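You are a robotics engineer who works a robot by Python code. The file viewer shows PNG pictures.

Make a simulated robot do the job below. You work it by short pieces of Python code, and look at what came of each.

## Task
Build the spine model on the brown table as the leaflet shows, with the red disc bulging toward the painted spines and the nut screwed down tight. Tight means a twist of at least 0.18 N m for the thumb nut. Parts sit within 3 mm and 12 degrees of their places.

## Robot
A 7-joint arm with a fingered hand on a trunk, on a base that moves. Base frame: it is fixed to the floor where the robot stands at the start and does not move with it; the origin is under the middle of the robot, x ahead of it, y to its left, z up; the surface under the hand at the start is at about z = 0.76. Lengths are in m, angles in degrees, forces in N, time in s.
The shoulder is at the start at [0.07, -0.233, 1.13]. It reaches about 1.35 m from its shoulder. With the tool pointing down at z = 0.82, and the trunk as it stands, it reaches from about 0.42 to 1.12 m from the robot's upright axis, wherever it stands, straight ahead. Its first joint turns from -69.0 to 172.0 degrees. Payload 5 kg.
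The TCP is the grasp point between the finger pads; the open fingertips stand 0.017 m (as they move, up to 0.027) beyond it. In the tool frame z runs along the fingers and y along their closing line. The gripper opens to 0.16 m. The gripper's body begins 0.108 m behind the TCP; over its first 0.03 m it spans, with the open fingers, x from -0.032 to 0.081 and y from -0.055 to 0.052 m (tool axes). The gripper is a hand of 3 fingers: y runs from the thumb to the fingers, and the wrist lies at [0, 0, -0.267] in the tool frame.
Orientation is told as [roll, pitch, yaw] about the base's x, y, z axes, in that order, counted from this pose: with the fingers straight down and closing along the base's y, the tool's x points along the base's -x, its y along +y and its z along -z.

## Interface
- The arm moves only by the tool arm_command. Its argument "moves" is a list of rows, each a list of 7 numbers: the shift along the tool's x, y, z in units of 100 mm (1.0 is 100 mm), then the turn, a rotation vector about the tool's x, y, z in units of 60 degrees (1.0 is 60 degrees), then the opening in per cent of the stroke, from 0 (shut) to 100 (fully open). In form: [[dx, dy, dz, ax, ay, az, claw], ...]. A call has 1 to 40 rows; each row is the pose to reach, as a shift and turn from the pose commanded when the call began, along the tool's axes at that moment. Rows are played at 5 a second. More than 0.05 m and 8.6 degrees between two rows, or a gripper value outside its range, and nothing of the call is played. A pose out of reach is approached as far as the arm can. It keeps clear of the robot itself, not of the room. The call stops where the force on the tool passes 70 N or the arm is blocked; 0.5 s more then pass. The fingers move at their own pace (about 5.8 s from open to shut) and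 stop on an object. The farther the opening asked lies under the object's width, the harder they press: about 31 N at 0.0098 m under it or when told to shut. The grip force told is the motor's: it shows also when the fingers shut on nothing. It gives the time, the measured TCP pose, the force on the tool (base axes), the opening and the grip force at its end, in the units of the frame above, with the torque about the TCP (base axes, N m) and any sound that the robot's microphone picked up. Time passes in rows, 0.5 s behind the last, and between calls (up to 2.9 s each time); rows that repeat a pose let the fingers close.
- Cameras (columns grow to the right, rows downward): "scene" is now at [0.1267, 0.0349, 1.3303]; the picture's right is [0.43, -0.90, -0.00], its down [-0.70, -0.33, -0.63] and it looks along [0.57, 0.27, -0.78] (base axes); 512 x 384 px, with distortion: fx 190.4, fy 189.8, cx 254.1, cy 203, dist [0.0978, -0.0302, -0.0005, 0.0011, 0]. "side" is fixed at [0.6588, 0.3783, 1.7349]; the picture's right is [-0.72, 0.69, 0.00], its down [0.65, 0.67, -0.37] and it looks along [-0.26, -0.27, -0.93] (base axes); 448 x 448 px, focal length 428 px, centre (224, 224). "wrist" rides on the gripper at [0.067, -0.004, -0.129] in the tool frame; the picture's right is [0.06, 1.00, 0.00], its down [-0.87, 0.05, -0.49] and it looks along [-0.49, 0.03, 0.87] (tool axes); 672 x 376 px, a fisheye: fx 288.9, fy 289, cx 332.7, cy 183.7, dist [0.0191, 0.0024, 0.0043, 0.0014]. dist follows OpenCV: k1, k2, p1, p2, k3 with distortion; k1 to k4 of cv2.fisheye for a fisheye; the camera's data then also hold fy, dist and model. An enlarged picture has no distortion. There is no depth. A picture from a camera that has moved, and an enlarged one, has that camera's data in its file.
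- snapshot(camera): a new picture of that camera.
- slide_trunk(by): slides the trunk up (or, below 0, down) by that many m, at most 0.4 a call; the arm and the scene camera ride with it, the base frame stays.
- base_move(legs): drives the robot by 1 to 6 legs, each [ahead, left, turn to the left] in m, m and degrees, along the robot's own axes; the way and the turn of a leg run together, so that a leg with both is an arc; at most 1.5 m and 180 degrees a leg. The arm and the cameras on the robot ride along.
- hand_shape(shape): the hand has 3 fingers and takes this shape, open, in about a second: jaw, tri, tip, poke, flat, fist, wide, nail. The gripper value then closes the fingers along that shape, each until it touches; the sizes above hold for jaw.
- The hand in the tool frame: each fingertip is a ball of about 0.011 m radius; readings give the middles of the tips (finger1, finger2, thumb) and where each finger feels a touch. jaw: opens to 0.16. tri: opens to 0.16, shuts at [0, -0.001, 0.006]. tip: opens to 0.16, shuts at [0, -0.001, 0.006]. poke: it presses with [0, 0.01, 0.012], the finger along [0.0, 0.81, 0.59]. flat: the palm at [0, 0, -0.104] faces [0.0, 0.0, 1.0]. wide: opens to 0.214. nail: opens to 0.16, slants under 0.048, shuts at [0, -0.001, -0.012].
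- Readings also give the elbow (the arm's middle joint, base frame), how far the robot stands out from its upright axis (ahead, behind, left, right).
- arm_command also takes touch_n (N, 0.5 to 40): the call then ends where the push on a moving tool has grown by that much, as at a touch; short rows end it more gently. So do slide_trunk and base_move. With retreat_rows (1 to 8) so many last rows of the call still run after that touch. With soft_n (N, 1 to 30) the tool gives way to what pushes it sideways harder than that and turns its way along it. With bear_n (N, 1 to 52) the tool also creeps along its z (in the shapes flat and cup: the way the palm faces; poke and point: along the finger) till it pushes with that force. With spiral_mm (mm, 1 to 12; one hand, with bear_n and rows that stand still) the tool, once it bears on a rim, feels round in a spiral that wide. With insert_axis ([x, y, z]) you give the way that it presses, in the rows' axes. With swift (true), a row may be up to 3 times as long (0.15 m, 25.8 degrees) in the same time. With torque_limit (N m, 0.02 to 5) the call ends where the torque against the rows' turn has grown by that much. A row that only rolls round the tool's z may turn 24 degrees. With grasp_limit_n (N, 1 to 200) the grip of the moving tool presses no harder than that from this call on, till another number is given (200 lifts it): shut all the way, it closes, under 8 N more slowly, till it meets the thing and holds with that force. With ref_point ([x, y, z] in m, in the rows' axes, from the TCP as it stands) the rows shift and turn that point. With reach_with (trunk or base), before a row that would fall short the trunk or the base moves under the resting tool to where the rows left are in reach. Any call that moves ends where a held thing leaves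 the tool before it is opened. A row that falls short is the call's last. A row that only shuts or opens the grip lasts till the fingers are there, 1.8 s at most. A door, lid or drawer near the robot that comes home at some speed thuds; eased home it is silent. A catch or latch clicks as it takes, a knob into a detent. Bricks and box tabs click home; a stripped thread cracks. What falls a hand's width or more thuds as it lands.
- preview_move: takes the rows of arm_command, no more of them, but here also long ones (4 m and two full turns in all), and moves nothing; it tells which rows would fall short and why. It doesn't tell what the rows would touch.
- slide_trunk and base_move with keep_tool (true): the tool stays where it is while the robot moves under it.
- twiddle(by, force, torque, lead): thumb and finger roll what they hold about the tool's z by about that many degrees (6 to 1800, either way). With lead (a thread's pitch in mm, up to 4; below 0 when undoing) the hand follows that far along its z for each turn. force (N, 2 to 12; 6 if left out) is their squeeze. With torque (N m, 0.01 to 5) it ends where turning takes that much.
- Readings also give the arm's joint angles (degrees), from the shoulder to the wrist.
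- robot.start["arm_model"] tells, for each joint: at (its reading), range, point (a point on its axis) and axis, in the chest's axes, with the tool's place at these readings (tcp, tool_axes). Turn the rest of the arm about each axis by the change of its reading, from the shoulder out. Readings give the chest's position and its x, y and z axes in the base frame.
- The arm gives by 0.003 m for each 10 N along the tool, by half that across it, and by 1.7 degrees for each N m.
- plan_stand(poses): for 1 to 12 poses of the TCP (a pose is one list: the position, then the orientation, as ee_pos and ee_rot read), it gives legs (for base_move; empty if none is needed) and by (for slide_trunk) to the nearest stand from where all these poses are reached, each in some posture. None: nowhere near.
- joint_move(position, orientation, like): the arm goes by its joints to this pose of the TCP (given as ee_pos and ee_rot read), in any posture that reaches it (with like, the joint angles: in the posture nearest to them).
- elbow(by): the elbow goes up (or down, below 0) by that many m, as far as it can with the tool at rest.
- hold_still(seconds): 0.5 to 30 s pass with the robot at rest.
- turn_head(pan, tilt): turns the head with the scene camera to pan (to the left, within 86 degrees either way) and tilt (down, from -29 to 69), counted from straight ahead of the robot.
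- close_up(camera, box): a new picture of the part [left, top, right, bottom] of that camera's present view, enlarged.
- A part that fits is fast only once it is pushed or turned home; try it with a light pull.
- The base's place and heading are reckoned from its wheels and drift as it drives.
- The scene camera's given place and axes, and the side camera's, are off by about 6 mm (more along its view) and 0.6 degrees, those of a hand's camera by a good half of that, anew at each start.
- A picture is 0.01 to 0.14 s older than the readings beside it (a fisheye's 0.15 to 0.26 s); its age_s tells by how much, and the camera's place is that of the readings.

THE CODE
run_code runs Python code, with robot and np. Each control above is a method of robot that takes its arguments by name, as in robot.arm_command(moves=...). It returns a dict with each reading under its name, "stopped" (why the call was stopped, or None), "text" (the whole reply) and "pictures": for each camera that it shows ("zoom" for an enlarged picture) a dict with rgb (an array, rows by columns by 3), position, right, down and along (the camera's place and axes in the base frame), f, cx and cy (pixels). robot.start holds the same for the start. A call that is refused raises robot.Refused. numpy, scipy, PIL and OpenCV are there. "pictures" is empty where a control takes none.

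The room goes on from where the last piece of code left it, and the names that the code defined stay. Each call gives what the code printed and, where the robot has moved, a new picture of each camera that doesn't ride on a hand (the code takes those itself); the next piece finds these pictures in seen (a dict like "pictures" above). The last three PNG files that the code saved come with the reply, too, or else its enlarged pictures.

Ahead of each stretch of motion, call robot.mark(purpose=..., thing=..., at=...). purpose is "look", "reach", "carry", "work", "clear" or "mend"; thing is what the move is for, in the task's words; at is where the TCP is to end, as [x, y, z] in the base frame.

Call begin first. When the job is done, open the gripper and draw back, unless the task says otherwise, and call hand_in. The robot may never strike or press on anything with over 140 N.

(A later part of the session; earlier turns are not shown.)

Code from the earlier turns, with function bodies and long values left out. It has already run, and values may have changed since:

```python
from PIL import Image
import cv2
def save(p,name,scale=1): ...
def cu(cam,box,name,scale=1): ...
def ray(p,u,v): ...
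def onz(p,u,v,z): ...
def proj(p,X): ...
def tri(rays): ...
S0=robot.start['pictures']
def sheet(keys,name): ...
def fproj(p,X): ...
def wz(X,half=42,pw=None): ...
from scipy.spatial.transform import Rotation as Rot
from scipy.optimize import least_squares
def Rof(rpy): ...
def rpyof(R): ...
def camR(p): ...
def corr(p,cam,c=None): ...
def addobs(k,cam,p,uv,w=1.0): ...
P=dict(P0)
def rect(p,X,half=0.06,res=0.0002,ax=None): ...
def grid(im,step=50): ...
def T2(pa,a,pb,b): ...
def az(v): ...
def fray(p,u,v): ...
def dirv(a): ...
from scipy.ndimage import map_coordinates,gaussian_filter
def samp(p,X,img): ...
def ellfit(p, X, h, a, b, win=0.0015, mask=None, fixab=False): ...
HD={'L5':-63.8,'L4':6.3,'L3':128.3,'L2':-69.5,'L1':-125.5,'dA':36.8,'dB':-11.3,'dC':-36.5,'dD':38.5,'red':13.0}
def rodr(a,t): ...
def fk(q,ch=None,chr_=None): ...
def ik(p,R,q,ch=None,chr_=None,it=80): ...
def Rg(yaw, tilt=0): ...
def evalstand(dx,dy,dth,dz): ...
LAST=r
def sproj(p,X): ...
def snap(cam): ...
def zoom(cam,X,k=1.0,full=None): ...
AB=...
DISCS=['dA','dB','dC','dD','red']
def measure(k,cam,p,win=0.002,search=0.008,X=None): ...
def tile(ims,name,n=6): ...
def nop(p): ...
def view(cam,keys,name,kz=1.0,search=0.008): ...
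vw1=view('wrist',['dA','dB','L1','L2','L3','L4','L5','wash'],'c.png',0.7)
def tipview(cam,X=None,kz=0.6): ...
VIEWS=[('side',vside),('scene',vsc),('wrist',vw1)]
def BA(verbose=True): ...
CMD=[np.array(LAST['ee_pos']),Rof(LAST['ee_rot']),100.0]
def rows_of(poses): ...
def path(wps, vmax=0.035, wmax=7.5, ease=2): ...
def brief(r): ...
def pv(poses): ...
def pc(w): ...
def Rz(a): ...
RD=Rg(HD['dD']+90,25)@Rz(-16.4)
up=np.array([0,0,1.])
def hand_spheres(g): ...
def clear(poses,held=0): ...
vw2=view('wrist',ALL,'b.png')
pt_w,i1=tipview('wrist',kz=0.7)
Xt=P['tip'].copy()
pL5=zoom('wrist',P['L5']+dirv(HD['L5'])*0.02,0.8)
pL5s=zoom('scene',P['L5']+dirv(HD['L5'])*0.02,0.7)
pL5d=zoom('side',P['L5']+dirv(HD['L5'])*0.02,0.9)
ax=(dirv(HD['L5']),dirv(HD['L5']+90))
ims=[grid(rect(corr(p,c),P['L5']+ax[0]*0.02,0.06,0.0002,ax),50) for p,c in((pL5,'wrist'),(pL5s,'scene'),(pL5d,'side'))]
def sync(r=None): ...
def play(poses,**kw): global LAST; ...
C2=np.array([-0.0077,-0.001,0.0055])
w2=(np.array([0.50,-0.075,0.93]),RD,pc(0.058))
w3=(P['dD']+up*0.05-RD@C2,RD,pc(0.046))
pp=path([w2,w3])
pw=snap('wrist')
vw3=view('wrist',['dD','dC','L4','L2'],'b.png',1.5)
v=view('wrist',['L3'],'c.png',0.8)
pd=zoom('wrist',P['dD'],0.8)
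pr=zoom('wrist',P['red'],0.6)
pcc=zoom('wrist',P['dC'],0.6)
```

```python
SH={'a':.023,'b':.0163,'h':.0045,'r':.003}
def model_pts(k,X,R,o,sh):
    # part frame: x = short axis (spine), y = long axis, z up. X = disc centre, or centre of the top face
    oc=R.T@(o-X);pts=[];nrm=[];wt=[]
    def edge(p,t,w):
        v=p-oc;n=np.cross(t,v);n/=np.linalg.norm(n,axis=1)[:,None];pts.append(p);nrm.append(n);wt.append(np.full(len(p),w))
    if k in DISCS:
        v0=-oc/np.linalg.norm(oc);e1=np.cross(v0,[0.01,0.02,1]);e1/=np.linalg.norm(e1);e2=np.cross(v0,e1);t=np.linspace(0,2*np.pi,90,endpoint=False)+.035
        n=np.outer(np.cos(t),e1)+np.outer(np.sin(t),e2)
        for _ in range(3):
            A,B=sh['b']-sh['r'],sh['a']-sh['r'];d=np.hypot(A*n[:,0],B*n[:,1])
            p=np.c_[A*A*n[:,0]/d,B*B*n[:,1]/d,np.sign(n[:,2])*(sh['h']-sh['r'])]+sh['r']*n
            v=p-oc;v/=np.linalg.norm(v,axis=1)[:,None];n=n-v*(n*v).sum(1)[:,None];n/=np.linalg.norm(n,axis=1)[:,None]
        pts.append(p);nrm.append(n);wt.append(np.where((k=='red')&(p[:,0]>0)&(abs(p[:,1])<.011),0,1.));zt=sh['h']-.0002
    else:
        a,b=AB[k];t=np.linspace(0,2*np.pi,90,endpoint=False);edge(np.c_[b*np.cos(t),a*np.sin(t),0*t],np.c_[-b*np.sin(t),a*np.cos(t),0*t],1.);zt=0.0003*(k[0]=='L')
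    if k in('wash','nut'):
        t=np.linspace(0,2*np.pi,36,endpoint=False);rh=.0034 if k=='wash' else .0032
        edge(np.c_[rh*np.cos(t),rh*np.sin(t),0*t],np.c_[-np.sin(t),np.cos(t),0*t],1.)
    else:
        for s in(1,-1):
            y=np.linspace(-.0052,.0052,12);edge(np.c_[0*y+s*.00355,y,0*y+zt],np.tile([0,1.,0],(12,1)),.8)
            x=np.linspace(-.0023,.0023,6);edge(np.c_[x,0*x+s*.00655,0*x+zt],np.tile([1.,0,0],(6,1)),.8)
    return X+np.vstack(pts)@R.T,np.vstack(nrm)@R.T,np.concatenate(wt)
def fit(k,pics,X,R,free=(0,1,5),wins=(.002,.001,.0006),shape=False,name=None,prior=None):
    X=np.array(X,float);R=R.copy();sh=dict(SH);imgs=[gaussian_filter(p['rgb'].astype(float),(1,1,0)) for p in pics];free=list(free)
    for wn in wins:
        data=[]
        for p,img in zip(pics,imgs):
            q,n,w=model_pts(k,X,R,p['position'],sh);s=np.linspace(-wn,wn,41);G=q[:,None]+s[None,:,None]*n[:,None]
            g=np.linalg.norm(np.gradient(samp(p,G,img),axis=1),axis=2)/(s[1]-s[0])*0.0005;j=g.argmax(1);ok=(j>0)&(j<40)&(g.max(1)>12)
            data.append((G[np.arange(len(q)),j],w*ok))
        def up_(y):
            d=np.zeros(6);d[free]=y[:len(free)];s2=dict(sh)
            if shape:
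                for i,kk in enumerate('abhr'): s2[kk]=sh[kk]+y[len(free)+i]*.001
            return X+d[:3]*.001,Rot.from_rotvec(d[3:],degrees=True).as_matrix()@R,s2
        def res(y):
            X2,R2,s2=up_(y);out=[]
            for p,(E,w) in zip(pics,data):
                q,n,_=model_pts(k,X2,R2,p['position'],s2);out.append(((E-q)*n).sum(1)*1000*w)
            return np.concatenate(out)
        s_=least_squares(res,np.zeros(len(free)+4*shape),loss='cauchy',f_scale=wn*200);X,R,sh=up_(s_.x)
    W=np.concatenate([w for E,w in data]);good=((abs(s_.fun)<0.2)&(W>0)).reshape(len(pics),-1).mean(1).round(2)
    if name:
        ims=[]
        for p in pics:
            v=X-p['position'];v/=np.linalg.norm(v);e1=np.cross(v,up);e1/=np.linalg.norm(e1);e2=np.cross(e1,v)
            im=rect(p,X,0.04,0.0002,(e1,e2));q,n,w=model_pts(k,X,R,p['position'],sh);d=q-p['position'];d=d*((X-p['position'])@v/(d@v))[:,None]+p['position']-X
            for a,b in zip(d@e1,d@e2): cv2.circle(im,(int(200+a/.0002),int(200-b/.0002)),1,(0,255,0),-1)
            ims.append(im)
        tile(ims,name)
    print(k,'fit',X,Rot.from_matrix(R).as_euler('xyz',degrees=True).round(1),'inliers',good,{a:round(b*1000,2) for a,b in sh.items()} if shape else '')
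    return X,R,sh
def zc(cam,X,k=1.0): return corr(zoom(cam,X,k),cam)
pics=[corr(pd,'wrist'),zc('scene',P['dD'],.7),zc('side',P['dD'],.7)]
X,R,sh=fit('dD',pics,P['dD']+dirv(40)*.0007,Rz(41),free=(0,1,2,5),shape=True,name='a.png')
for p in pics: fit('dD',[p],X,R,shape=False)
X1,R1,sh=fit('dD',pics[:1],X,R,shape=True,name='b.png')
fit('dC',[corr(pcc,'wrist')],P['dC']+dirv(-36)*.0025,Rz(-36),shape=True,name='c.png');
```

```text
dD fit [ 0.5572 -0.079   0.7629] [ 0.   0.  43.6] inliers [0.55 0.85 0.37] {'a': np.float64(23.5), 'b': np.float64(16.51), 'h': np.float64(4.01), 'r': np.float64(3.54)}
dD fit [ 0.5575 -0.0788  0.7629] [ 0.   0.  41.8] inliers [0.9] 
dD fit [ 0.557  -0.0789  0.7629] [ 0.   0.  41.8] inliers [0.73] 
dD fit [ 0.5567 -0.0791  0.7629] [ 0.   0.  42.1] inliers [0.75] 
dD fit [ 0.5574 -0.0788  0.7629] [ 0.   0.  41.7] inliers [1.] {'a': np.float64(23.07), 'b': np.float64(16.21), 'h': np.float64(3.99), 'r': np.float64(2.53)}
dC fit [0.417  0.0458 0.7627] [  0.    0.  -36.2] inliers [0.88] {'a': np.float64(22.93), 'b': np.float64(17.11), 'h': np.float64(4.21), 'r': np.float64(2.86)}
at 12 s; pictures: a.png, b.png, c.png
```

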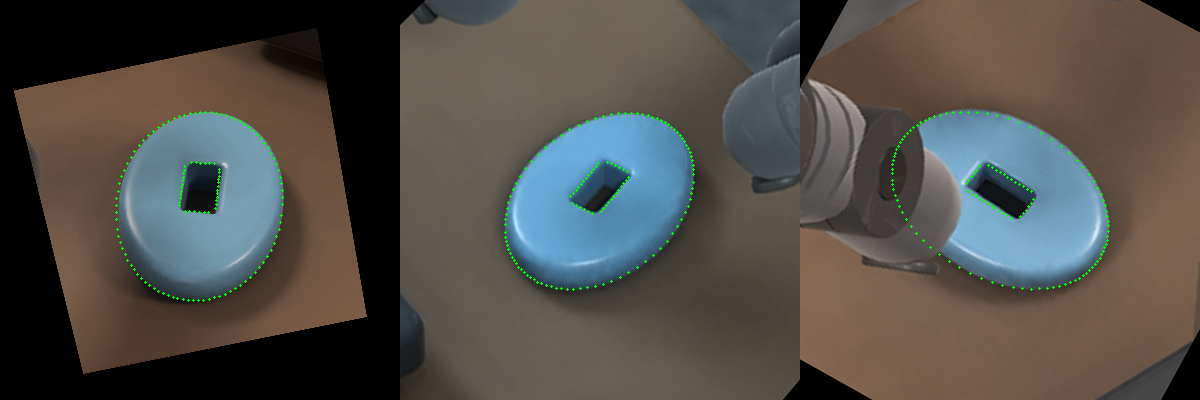

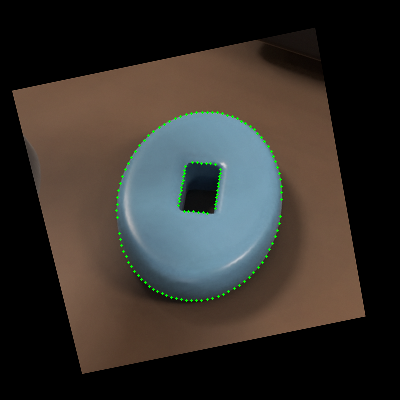

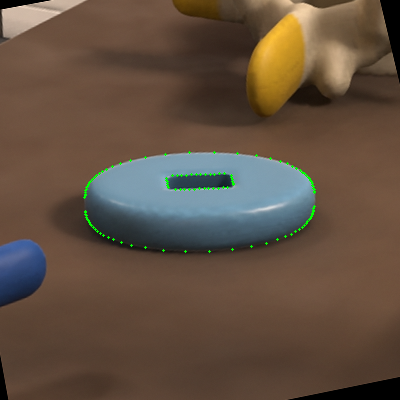

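```python
SH={'a':.02305,'b':.0162,'h':.004,'r':.0025};HD['dD']=41.8;P['dD']=X1
def tipsW(r=None):
    r=r or LAST;return np.array(r['ee_pos'])+np.array(r['fingertips'])@Rof(r['ee_rot']).T
def show(cam,X,k,name,scale=2,balls=True):
    p=zc(cam,X,k);im=cv2.resize(p['rgb'],None,fx=scale,fy=scale,interpolation=cv2.INTER_CUBIC)
    if balls:
        for t in tipsW():
            v=t-p['position'];v/=np.linalg.norm(v);e1=np.cross(v,up);e1/=np.linalg.norm(e1);e2=np.cross(e1,v);a=np.linspace(0,6.28,30)
            for u in proj(p,t+.011*(np.outer(np.cos(a),e1)+np.outer(np.sin(a),e2)))*scale: cv2.circle(im,(int(u[0]),int(u[1])),1,(0,255,0),-1)
    Image.fromarray(im).save(name);return p
show('scene',CMD[0],0.9,'a.png');show('side',CMD[0],1.0,'b.png');show('wrist',CMD[0],2.0,'c.png',1.5);
```

```text
at 12 s; pictures: a.png, b.png, c.png
```

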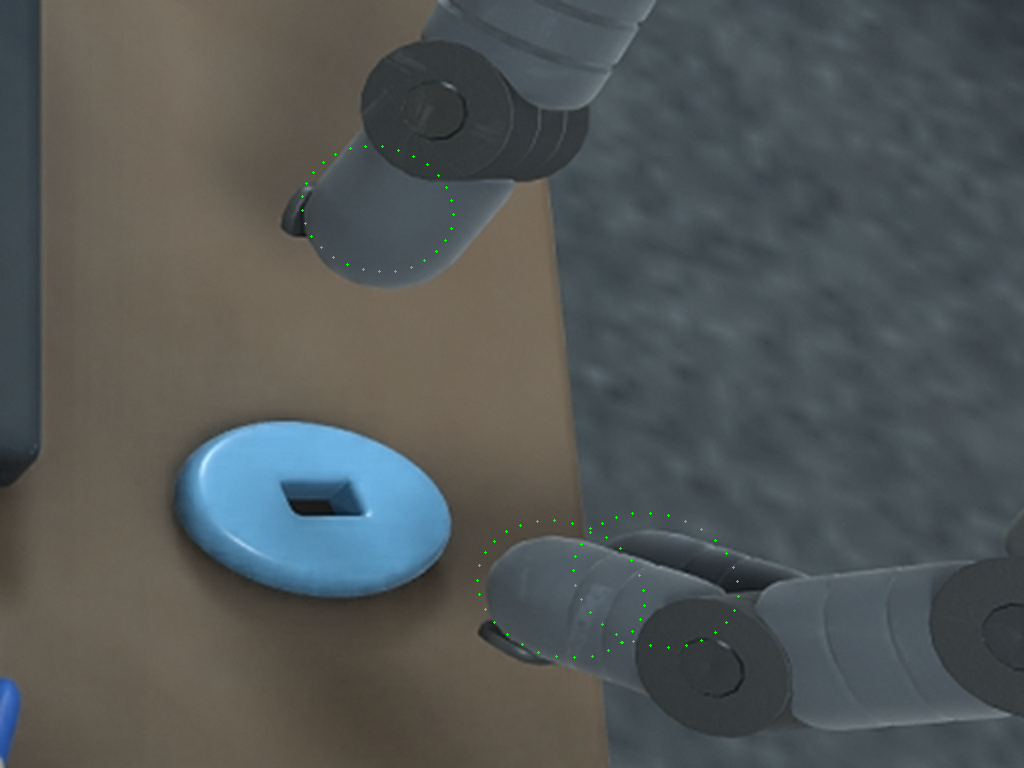

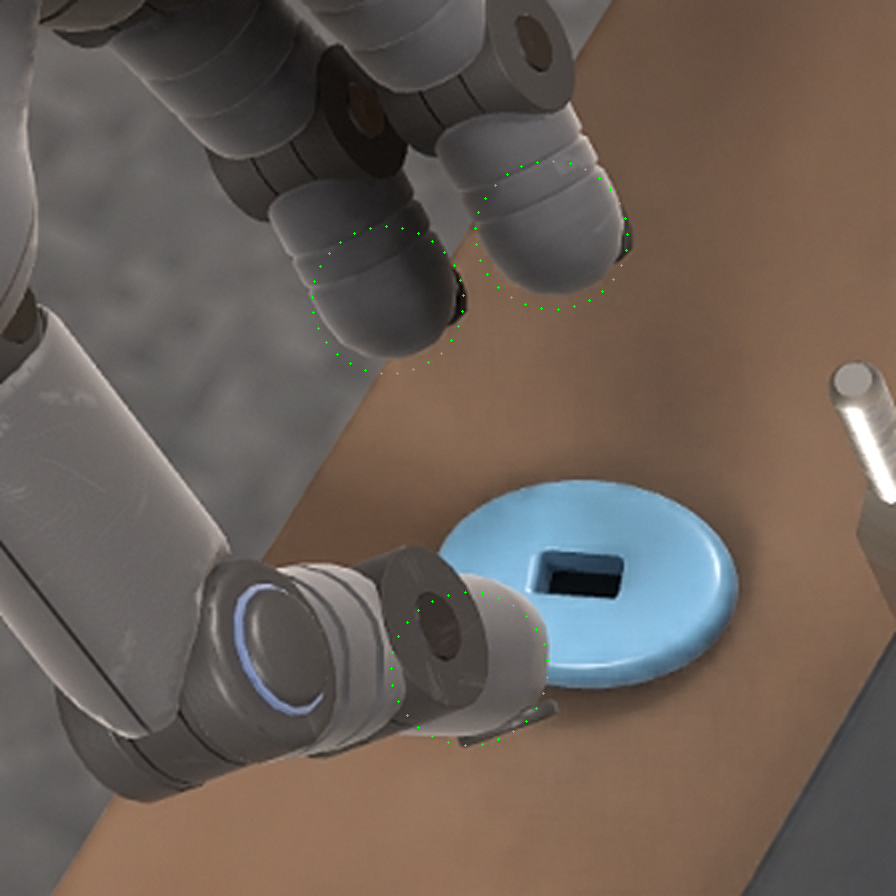

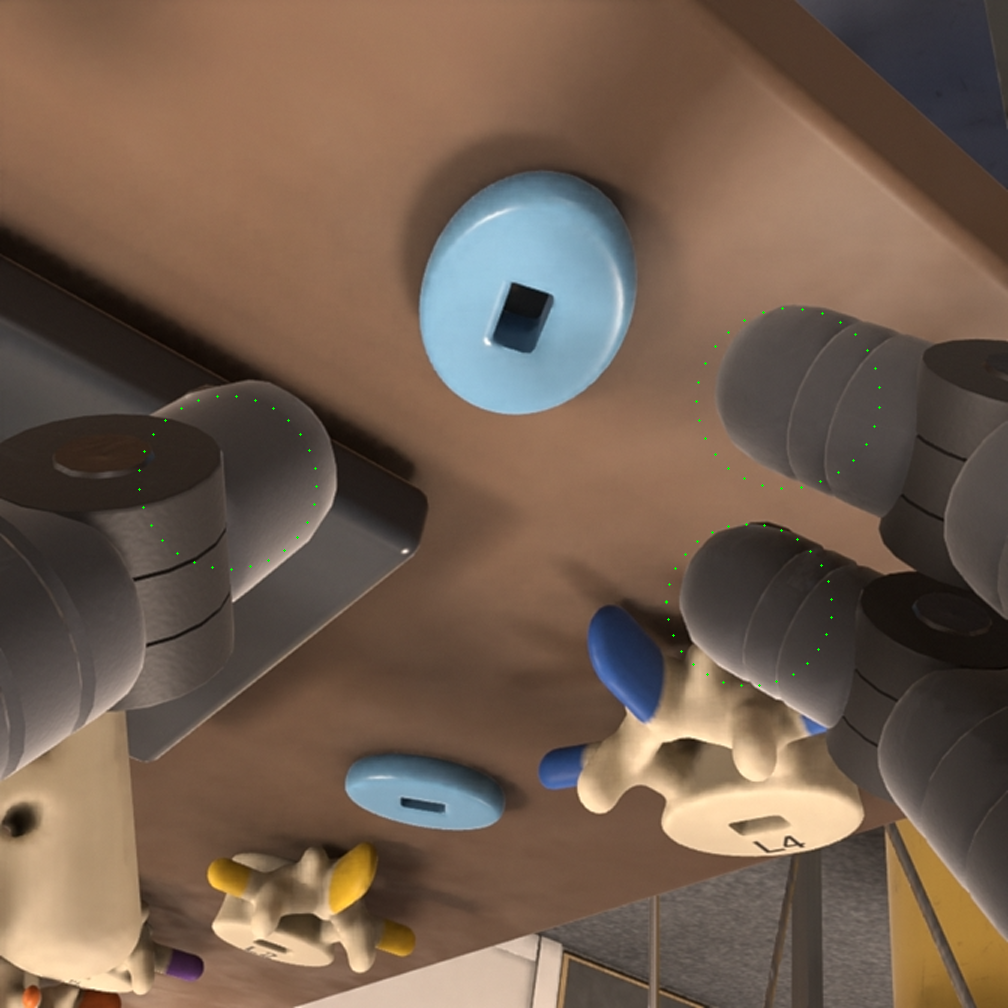

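```python
T=tipsW();Rt=CMD[1];ims=[];NP={}
for i in (2,0):
    for cam in('scene','side','wrist'):
        p=zc(cam,T[i],0.5 if cam!='wrist' else 0.9);v=T[i]-p['position'];v/=np.linalg.norm(v);e2=-Rt[:,2]+v*(v@Rt[:,2]);e2/=np.linalg.norm(e2);e1=np.cross(v,e2)
        NP[i,cam]=(p,e1,e2);print(i,cam,'view',(Rt.T@v).round(2),'right',(Rt.T@e1).round(2),'up',(Rt.T@e2).round(2))
        im=rect(p,T[i],0.025,0.0001,(e1,e2));im=np.clip(im.astype(float)*1.5,0,255).astype(np.uint8);ims.append(grid(im,50))
tile(ims,'a.png',3)
```

```text
2 scene view [ 0.88 -0.22  0.41] right [ 0.24  0.97 -0.  ] up [ 0.4  -0.1  -0.91]
2 side view [0.53 0.49 0.7 ] right [-0.68  0.73  0.  ] up [ 0.51  0.47 -0.72]
2 wrist view [-0.44 -0.21  0.87] right [ 0.43 -0.9   0.  ] up [-0.79 -0.38 -0.49]
0 scene view [ 0.9  -0.12  0.41] right [0.14 0.99 0.  ] up [ 0.41 -0.06 -0.91]
0 side view [0.52 0.53 0.67] right [-0.72  0.7   0.  ] up [ 0.47  0.48 -0.74]
0 wrist view [-0.35  0.25  0.9 ] right [-0.58 -0.81  0.  ] up [-0.74  0.52 -0.43]
at 12 s; pictures: a.png
```

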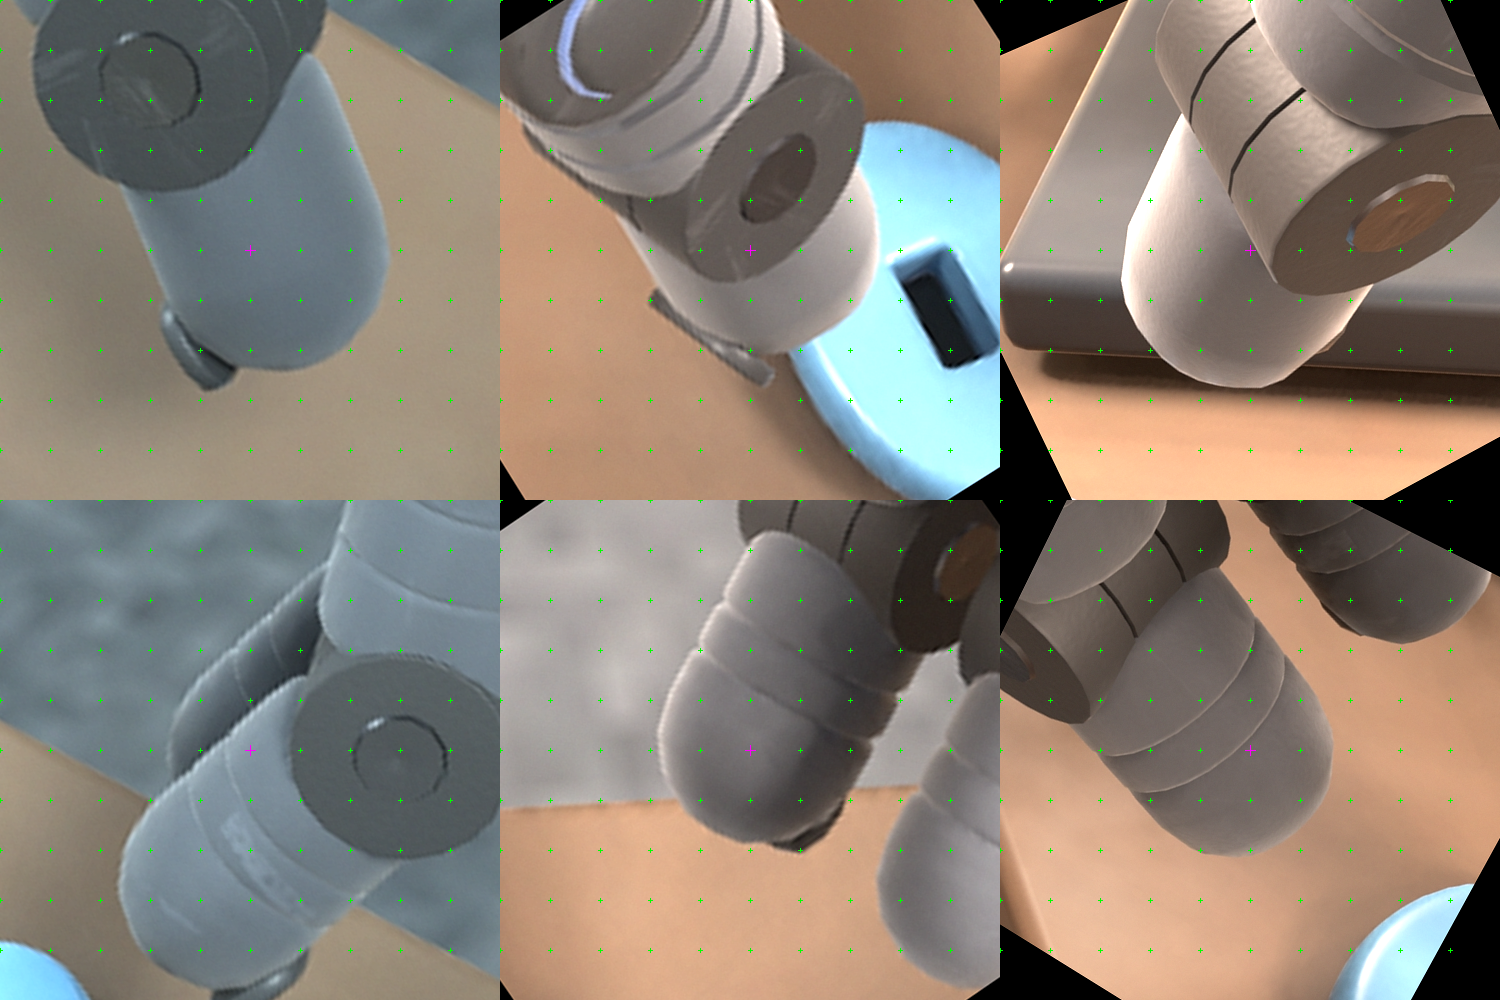

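```python
ZT=P['dD'][2]-.004
Rv=Rg(HD['dD']+90,0);g=P['dD']-Rv@[0,.0017,0];g[2]=ZT+.018
pp=path([(g+up*.008,Rv,pc(.038))],ease=1);print(clear(pp),len(pp));play(pp)
def line(p1,step,R=None,g=None):
    p0=CMD[0];n=max(1,int(np.ceil(np.linalg.norm(p1-p0)/step)));R=CMD[1] if R is None else R
    return [(p0+(p1-p0)*(i+1)/n,R,CMD[2] if g is None else g) for i in range(n)]
def down(xy,z1,step,R,g=None):
    z0=CMD[0][2];n=max(1,int(np.ceil(abs(z1-z0)/step)))
    return [(np.array([xy[0],xy[1],z0+(z1-z0)*(i+1)/n]),R,CMD[2] if g is None else g) for i in range(n)]
pics=[zc('wrist',P['dD'],1.2),zc('scene',P['dD'],.7),zc('side',P['dD'],.7)]
X,R,_=fit('dD',pics,P['dD'],Rz(HD['dD']),free=(0,1,2,5),name='a.png')
for p in pics: fit('dD',[p],X,R)
print(g)
```

```text
{'rod': 0.081, 'leaf': 0.205, 'counter': 0.612} 5
time: 13.1 | ee_pos: [0.5595, -0.0793, 0.7864] | ee_rot: [-0.2, -0.2, 132.1] | wrist_force: [-0.4, 0.0, 0.5] | ft_torque: [0.0, 0.01, 0.01] | width: 0.0383 | grip_force: 0.0 | fingertips: [[0.0154, 0.0288, 0.0059], [-0.0149, 0.0285, 0.006], [0.0004, -0.0316, 0.0045]] | joint angles: [117.6, 46.0, -123.2, 132.6, -68.2, 5.3, -33.8] | joints allow a turn about the tool's z of: [200.0, -140.0] | chest position: [-0.0424, -0.0113, 1.1293]
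   stopped: None  err mm [ 0.8 -1.7  1.5] deg [ 0.28 -0.02  0.3 ]
dD fit [ 0.5566 -0.0789  0.7634] [ 0.   0.  41.6] inliers [0.25 0.71 0.68] 
dD fit [ 0.5566 -0.0804  0.7634] [ 0.   0.  41.4] inliers [0.95] 
dD fit [ 0.5566 -0.0788  0.7634] [ 0.  0. 42.] inliers [0.76] 
dD fit [ 0.5566 -0.0789  0.7634] [ 0.   0.  41.3] inliers [0.71] 
[ 0.5587 -0.0776  0.7769]
at 13 s; pictures: scene, side, a.png
```

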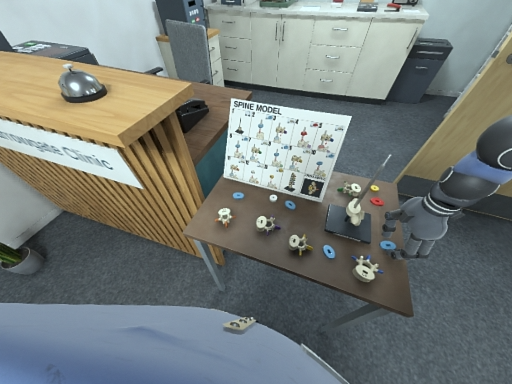

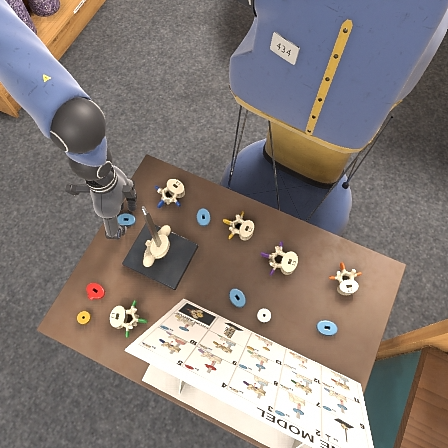

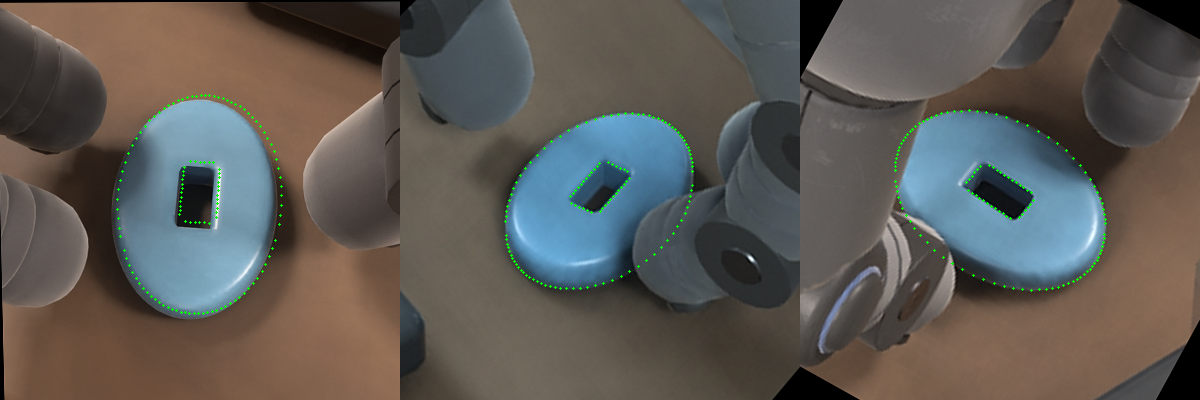

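```python
w0=S0['wrist'];Rs=Rof(robot.start['ee_rot']);HEp=Rs.T@(w0['position']-np.array(robot.start['ee_pos']));HER=Rs.T@camR(w0);print(HEp,HER.T)
def toolnow(p=None):
    p=p or snap('wrist');R=camR(p)@HER.T;return p['position']-R@HEp,R
for i in range(2):
    x,R=toolnow();print(x,rpyof(R))
print(LAST['ee_pos'],LAST['ee_rot'])
for v in (vw1,vw2,vw3):
    x,R=toolnow(list(v.values())[0][0]);print(x,rpyof(R))
```

```text
[ 0.0665 -0.0063 -0.1298] [[ 0.0647  0.9979 -0.002 ]
 [-0.8684  0.0553 -0.4927]
 [-0.4916  0.0337  0.8702]]
[ 0.5577 -0.0816  0.7855] [ -0.2848  -0.0475 131.8689]
[ 0.5577 -0.0816  0.7855] [ -0.2848  -0.0475 131.8689]
[0.5595, -0.0793, 0.7864] [-0.2, -0.2, 132.1]
[0.2898 0.3836 1.135 ] [-0.2892  0.0192  0.0712]
[0.4063 0.0764 1.0397] [ -0.2449 -11.9479 104.8016]
[ 0.5612 -0.0892  0.811 ] [ -7.3617 -24.0389 146.3319]
at 13 s; pictures: none, as the robot has not moved
```

```python
pw=snap('wrist')
PAIRS=[(w0,robot.start['ee_pos'],robot.start['ee_rot']),(vw1['L1'][0],[0.2893,0.3842,1.1352],[-0.1,0,0.2]),(vw2['L1'][0],[0.4083,0.0792,1.0406],[-0.2,-11.9,104.9]),(vw3['L4'][0],[0.5628,-0.087,0.8119],[-7.3,-24.1,146.5]),(pw,LAST['ee_pos'],LAST['ee_rot'])]
for p,x,e in PAIRS:
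    R=Rof(e);print(R.T@(p['position']-np.array(x)),Rot.from_matrix(R.T@camR(p)@HER.T).as_rotvec(degrees=True))
```

```text
[ 0.0665 -0.0063 -0.1298] [0. 0. 0.]
[ 0.066  -0.0064 -0.1296] [0.1892 0.0197 0.1287]
[ 0.069  -0.0034 -0.1293] [ 0.0653 -0.0475  0.0965]
[ 0.0666 -0.0031 -0.1294] [0.1303 0.0802 0.1444]
[ 0.0667 -0.003  -0.129 ] [0.0853 0.1535 0.2305]
at 13 s; pictures: none, as the robot has not moved
```

```python
HEp=np.array([.067,-.004,-.129]);HER=Rot.from_rotvec([.09,.04,.12],degrees=True).as_matrix()@HER
r=play(down([.5588,-.0788],0.771,.002,Rv),touch_n=2.0)
print(toolnow()[0])
show('scene',P['dD']+up*.01,0.7,'a.png',balls=False);
```

```text
time: 14.6 | ee_pos: [0.5583, -0.0771, 0.7782] | ee_rot: [-0.2, 0.2, 131.6] | wrist_force: [0.0, -0.3, 0.8] | ft_torque: [0.01, 0.0, 0.03] | width: 0.0381 | grip_force: 0.1 | fingertips: [[0.0145, 0.0298, 0.0058], [-0.0149, 0.0285, 0.006], [0.0004, -0.0316, 0.0045]] | touch: [-, [-0.019, 0.0273, 0.0183], [-0.0041, -0.0351, 0.0193]] | joint angles: [116.8, 45.5, -123.2, 132.6, -68.2, 4.3, -32.9] | joints allow a turn about the tool's z of: [200.0, -140.0] | chest position: [-0.0425, -0.0113, 1.1293] | stopped in row 5: the force on the tool changed by as much as was asked; the commanded pose now lies on the row's line, as far along as the tool got
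   stopped: stopped in row 5: the force on the tool changed by as much as was asked; the commanded pose now lies on the row's line, as far along as the tool got  err mm [-0.5  1.7  7.2] deg [-0.02 -0.28 -0.2 ]
[ 0.5596 -0.0779  0.7785]
at 15 s; pictures: scene, side, a.png
```

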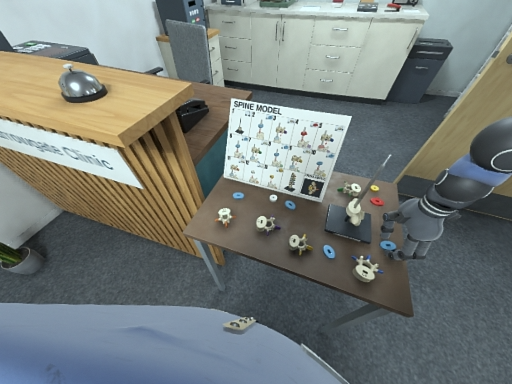

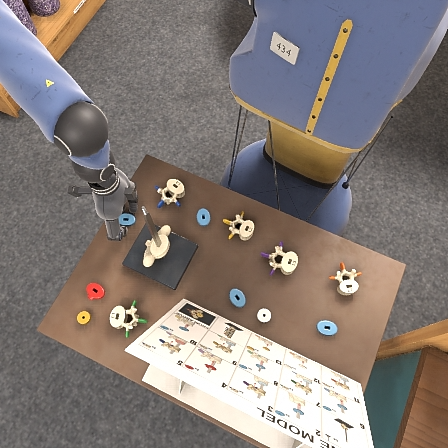

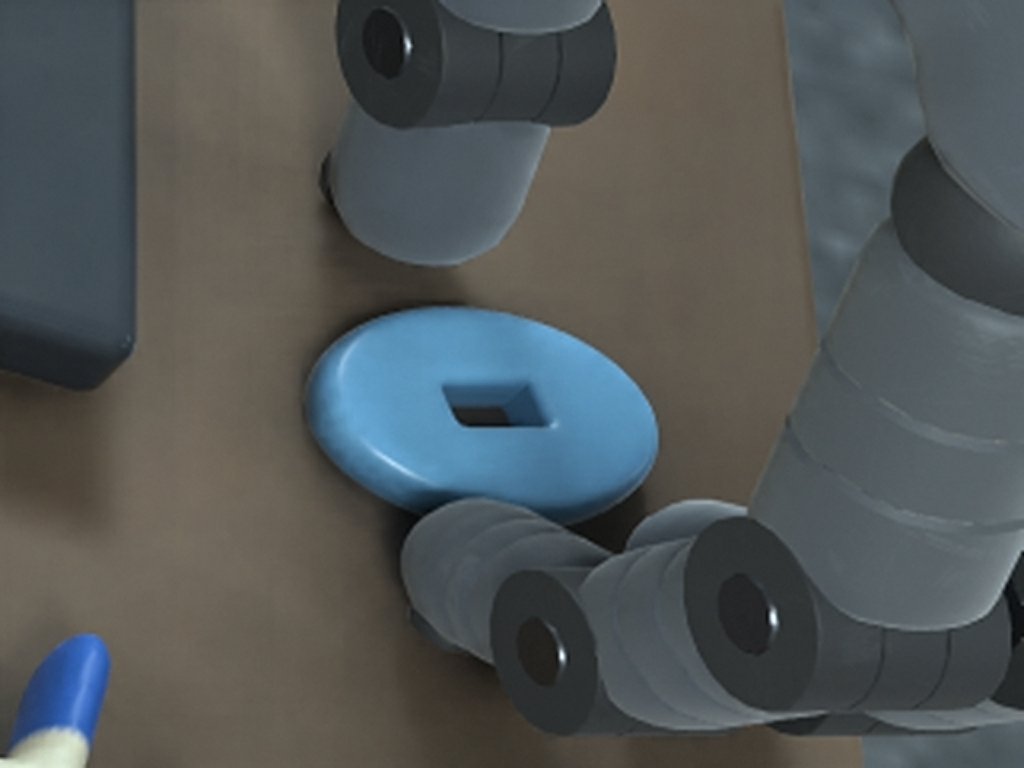

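```python
def intool(p):
    # a corrected wrist picture, placed in the tool frame
    q=dict(p);q['position']=HEp.copy();q['right'],q['down'],q['along']=HER.T;return corr(q,'wrist')
def wtool(Xt=(0,0,.012),k=1.2):
    full=snap('wrist');x,R=toolnow(full);return intool(zoom('wrist',x+R@np.array(Xt),k,full))
def play(poses,gain=0.3,**kw):
    global LAST
    p0=CMD[0].copy();r=robot.arm_command(moves=rows_of(poses),**kw);LAST=r;brief(r)
    xc,Rc=toolnow();xm=(np.array(r['ee_pos'])+xc)/2;Rm=Rot.from_matrix([Rof(r['ee_rot']),Rc]).mean().as_matrix()
    p,R,g=poses[-1]
    if r['stopped'] or 'bear_n' in kw or 'soft_n' in kw:
        e=xm-p;ea=np.degrees(Rot.from_matrix(Rm@R.T).magnitude())
        if np.linalg.norm(e[:2])>.003 or ea>1: CMD[:]=[xm,Rm,g]
        else: CMD[:]=[p+e*[gain,gain,1],R,g]
    else:
        dR=Rot.from_matrix(Rm@R.T).as_rotvec();CMD[:]=[p+gain*(xm-p),Rot.from_rotvec(gain*dR).as_matrix()@R,g]
    print('   err mm',((xm-p)*1000).round(1),'deg',Rot.from_matrix(Rm@R.T).as_rotvec(degrees=True).round(2),'CMD',CMD[0])
    return r
def hold(n,g=None): return [(CMD[0].copy(),CMD[1].copy(),CMD[2] if g is None else g)]*n
CMD[0]=np.array([.5584,-.0777,.7783]);CMD[1]=Rof([-.15,0,131.8])
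Xt,Rt,_=fit('dD',[wtool()],[0,.0017,.015],Rv.T@Rz(HD['dD']))
if np.hypot(Xt[0],Xt[1]-.0017)<.002:
    play(hold(6,0),grasp_limit_n=7)
    X1,R1,_=fit('dD',[wtool()],Xt,Rt,name='a.png')
```

```text
dD fit [0.0002 0.0025 0.015 ] [180.    0.  -89.9] inliers [0.93] 
time: 16.8 | ee_pos: [0.5581, -0.0776, 0.7785] | ee_rot: [0.3, 0.2, 131.5] | wrist_force: [0.9, 0.5, 1.5] | mean force: [0.29, 0.31, 1.76] | ft_torque: [0.05, -0.04, -0.01] | width: 0.0236 | grip_force: 4.8 | fingertips: [[0.0151, 0.023, 0.0066], [-0.0147, 0.0227, 0.0066], [-0.0002, -0.0229, 0.0045]] | touch: [[0.0127, 0.0147, 0.0093], [-0.0122, 0.0169, 0.0103], [-0.001, -0.0167, 0.0125]] | joint angles: [116.8, 45.4, -123.2, 132.4, -68.3, 4.7, -33.0] | joints allow a turn about the tool's z of: [200.0, -140.0] | chest position: [-0.0424, -0.0113, 1.1293]
   err mm [ 0.1 -0.2  1.1] deg [-0.41  0.16 -0.32] CMD [ 0.5584 -0.0778  0.7786]
dD fit [0.0004 0.0028 0.015 ] [180.    0.  -89.9] inliers [0.83]
at 17 s; pictures: scene, side, a.png
```

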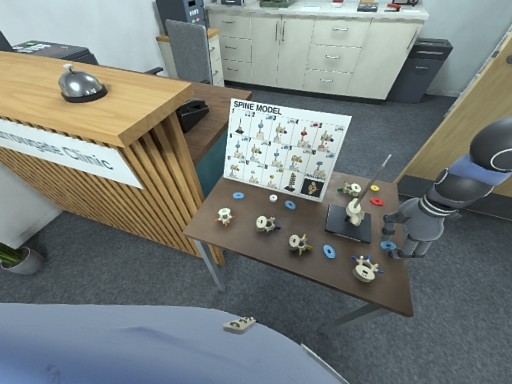

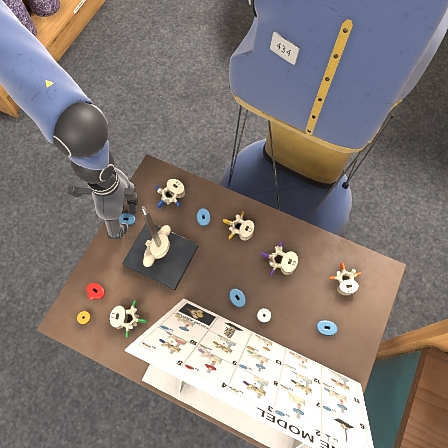

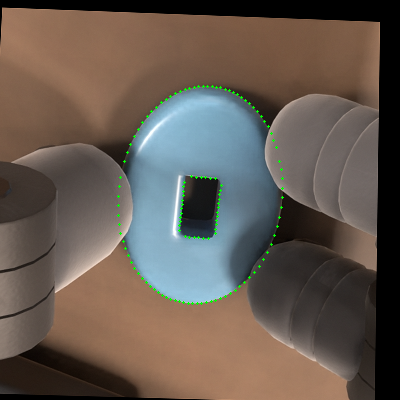

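```python
robot.mark(purpose='carry',thing='first blue disc',at=[0.551,0.058,0.955])
play(line(CMD[0]+up*.024,.008))
pw=wtool();X2,R2,_=fit('dD',[pw],X1,R1,free=range(6),wins=(.002,.001,.0006,.0004),name='a.png')
show('scene',CMD[0]-up*.01,0.7,'b.png',balls=False);
```

```text
time: 17.8 | ee_pos: [0.5579, -0.0778, 0.798] | ee_rot: [0.3, 0.2, 131.5] | wrist_force: [-0.7, 0.2, -0.7] | ft_torque: [-0.01, -0.01, 0.0] | width: 0.0135 | grip_force: 0.0 | fingertips: [[0.0152, 0.0172, 0.0059], [-0.0152, 0.0177, 0.0061], [-0.0006, -0.0152, 0.0035]] | joint angles: [118.3, 45.7, -122.2, 132.7, -69.4, 6.8, -32.9] | joints allow a turn about the tool's z of: [200.0, -140.0] | chest position: [-0.0425, -0.0113, 1.1293] | stopped in row 4: the held thing left the tool; the commanded pose is now the measured one
   err mm [ 0.3 -0.1 -4.6] deg [-0.28  0.17 -0.2 ] CMD [ 0.5585 -0.0778  0.798 ]
dD fit [0.0008 0.0013 0.0187] [170.3 -12.3 -94.4] inliers [0.2]
at 18 s; pictures: scene, side, a.png, b.png
```

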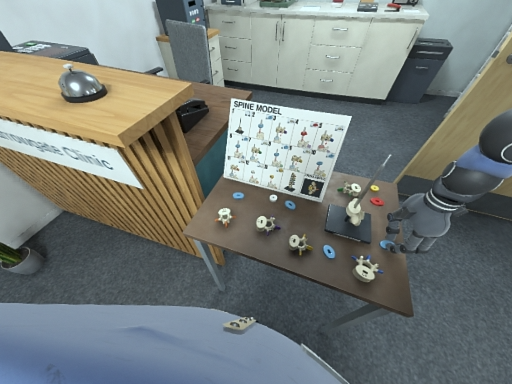

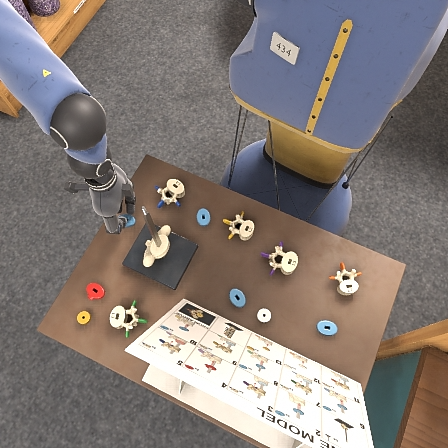

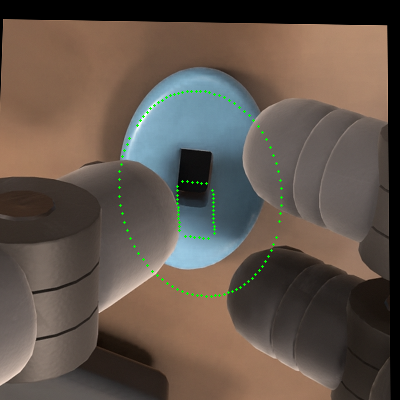

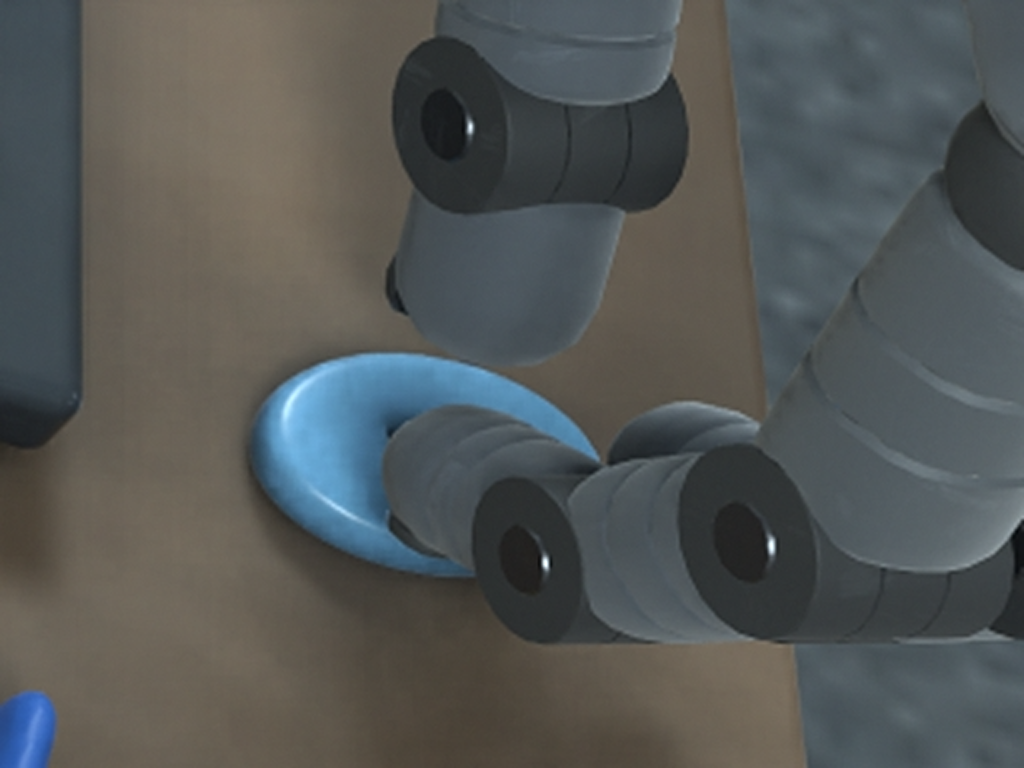

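```python
robot.mark(purpose='mend',thing='first blue disc',at=[0.558,-0.078,0.81])
CMD[2]=pc(.0135)
play(line(CMD[0]+up*.012,.012,g=pc(.02)))
r=robot.hand_shape(shape='nail');LAST=r;brief(r);CMD[2]=pc(r['width'])
```

```text
time: 19.1 | ee_pos: [0.559, -0.078, 0.8096] | ee_rot: [0.4, 0.2, 131.5] | wrist_force: [0.1, 0.0, -0.2] | ft_torque: [-0.01, 0.0, 0.01] | width: 0.0198 | grip_force: 0.0 | fingertips: [[0.0152, 0.0202, 0.0074], [-0.0151, 0.02, 0.0061], [0.0003, -0.0214, 0.0052]] | joint angles: [119.3, 46.0, -121.5, 132.8, -70.1, 8.1, -32.8] | joints allow a turn about the tool's z of: [200.0, -140.0] | chest position: [-0.0424, -0.0114, 1.1293]
   err mm [ 0.9 -0.3 -0.1] deg [-0.31  0.17 -0.19] CMD [ 0.5588 -0.0779  0.81  ]
time: 20.0 | ee_pos: [0.559, -0.0779, 0.8095] | ee_rot: [0.4, 0.2, 131.5] | wrist_force: [0.1, 0.1, 0.7] | ft_torque: [0.0, 0.0, -0.02] | width: 0.1588 | grip_force: 0.0 | fingertips: [[0.0149, 0.0889, 0.0067], [-0.0151, 0.0889, 0.0068], [0.0005, -0.0901, 0.0048]] | joint angles: [119.3, 45.9, -121.5, 132.8, -70.1, 8.1, -32.8] | chest position: [-0.0424, -0.0114, 1.1293]
at 20 s; pictures: scene, side
```

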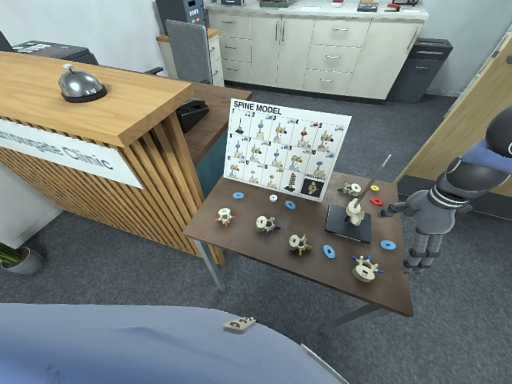

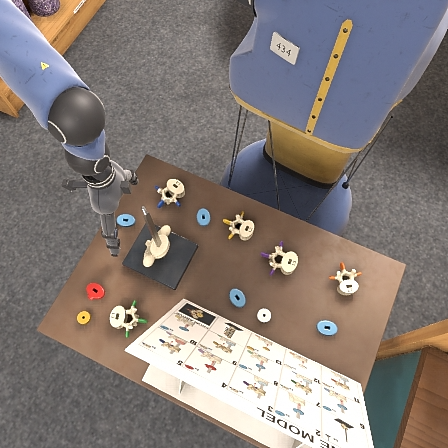

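```python
play(hold(3,pc(.038)),grasp_limit_n=200)
def tipsheet(name,idx=(2,1)):
    T=tipsW();Rt=CMD[1];ims=[]
    for i in idx:
        for cam in('scene','side','wrist'):
            p=zc(cam,T[i],0.5 if cam!='wrist' else 0.9);v=T[i]-p['position'];v/=np.linalg.norm(v);e2=-Rt[:,2]+v*(v@Rt[:,2]);e2/=np.linalg.norm(e2);e1=np.cross(v,e2)
            print(i,cam,'view',(Rt.T@v).round(2),'right',(Rt.T@e1).round(2),'up',(Rt.T@e2).round(2))
            im=rect(p,T[i],0.025,0.0001,(e1,e2));im=np.clip(im.astype(float)*1.4,0,255).astype(np.uint8);ims.append(grid(im,50))
    tile(ims,name,3)
tipsheet('a.png');save(snap('wrist'),'b.png',1.5);show('scene',CMD[0]+up*.02,1.2,'c.png');
```

```text
time: 23.1 | ee_pos: [0.559, -0.0779, 0.8095] | ee_rot: [0.4, 0.2, 131.5] | wrist_force: [-0.1, 0.0, 1.2] | mean force: [0.07, 0.02, -0.06] | ft_torque: [0.0, 0.01, 0.01] | width: 0.0384 | grip_force: 0.1 | fingertips: [[0.0145, 0.0294, -0.0122], [-0.0148, 0.0295, -0.0117], [0.0003, -0.0315, -0.0127]] | joint angles: [119.2, 45.9, -121.5, 132.8, -70.1, 8.1, -32.8] | joints allow a turn about the tool's z of: [200.0, -140.0] | chest position: [-0.0424, -0.0114, 1.1293]
   err mm [ 0.6 -0.1 -0.2] deg [-0.22  0.13 -0.13] CMD [ 0.559  -0.0779  0.8099]
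2 scene view [ 0.57 -0.43  0.7 ] right [0.6 0.8 0. ] up [ 0.56 -0.43 -0.71]
2 side view [0.27 0.34 0.9 ] right [-0.78  0.62 -0.  ] up [ 0.56  0.7  -0.43]
2 wrist view [-0.49 -0.2   0.85] right [ 0.37 -0.93 -0.  ] up [-0.79 -0.31 -0.53]
1 scene view [ 0.57 -0.36  0.74] right [ 0.54  0.84 -0.  ] up [ 0.62 -0.4  -0.68]
1 side view [0.25 0.39 0.89] right [-0.84  0.54 -0.  ] up [ 0.48  0.75 -0.46]
1 wrist view [-0.56  0.23  0.79] right [-0.38 -0.93 -0.  ] up [-0.73  0.3  -0.61]
at 23 s; pictures: scene, side, a.png, b.png, c.png
```

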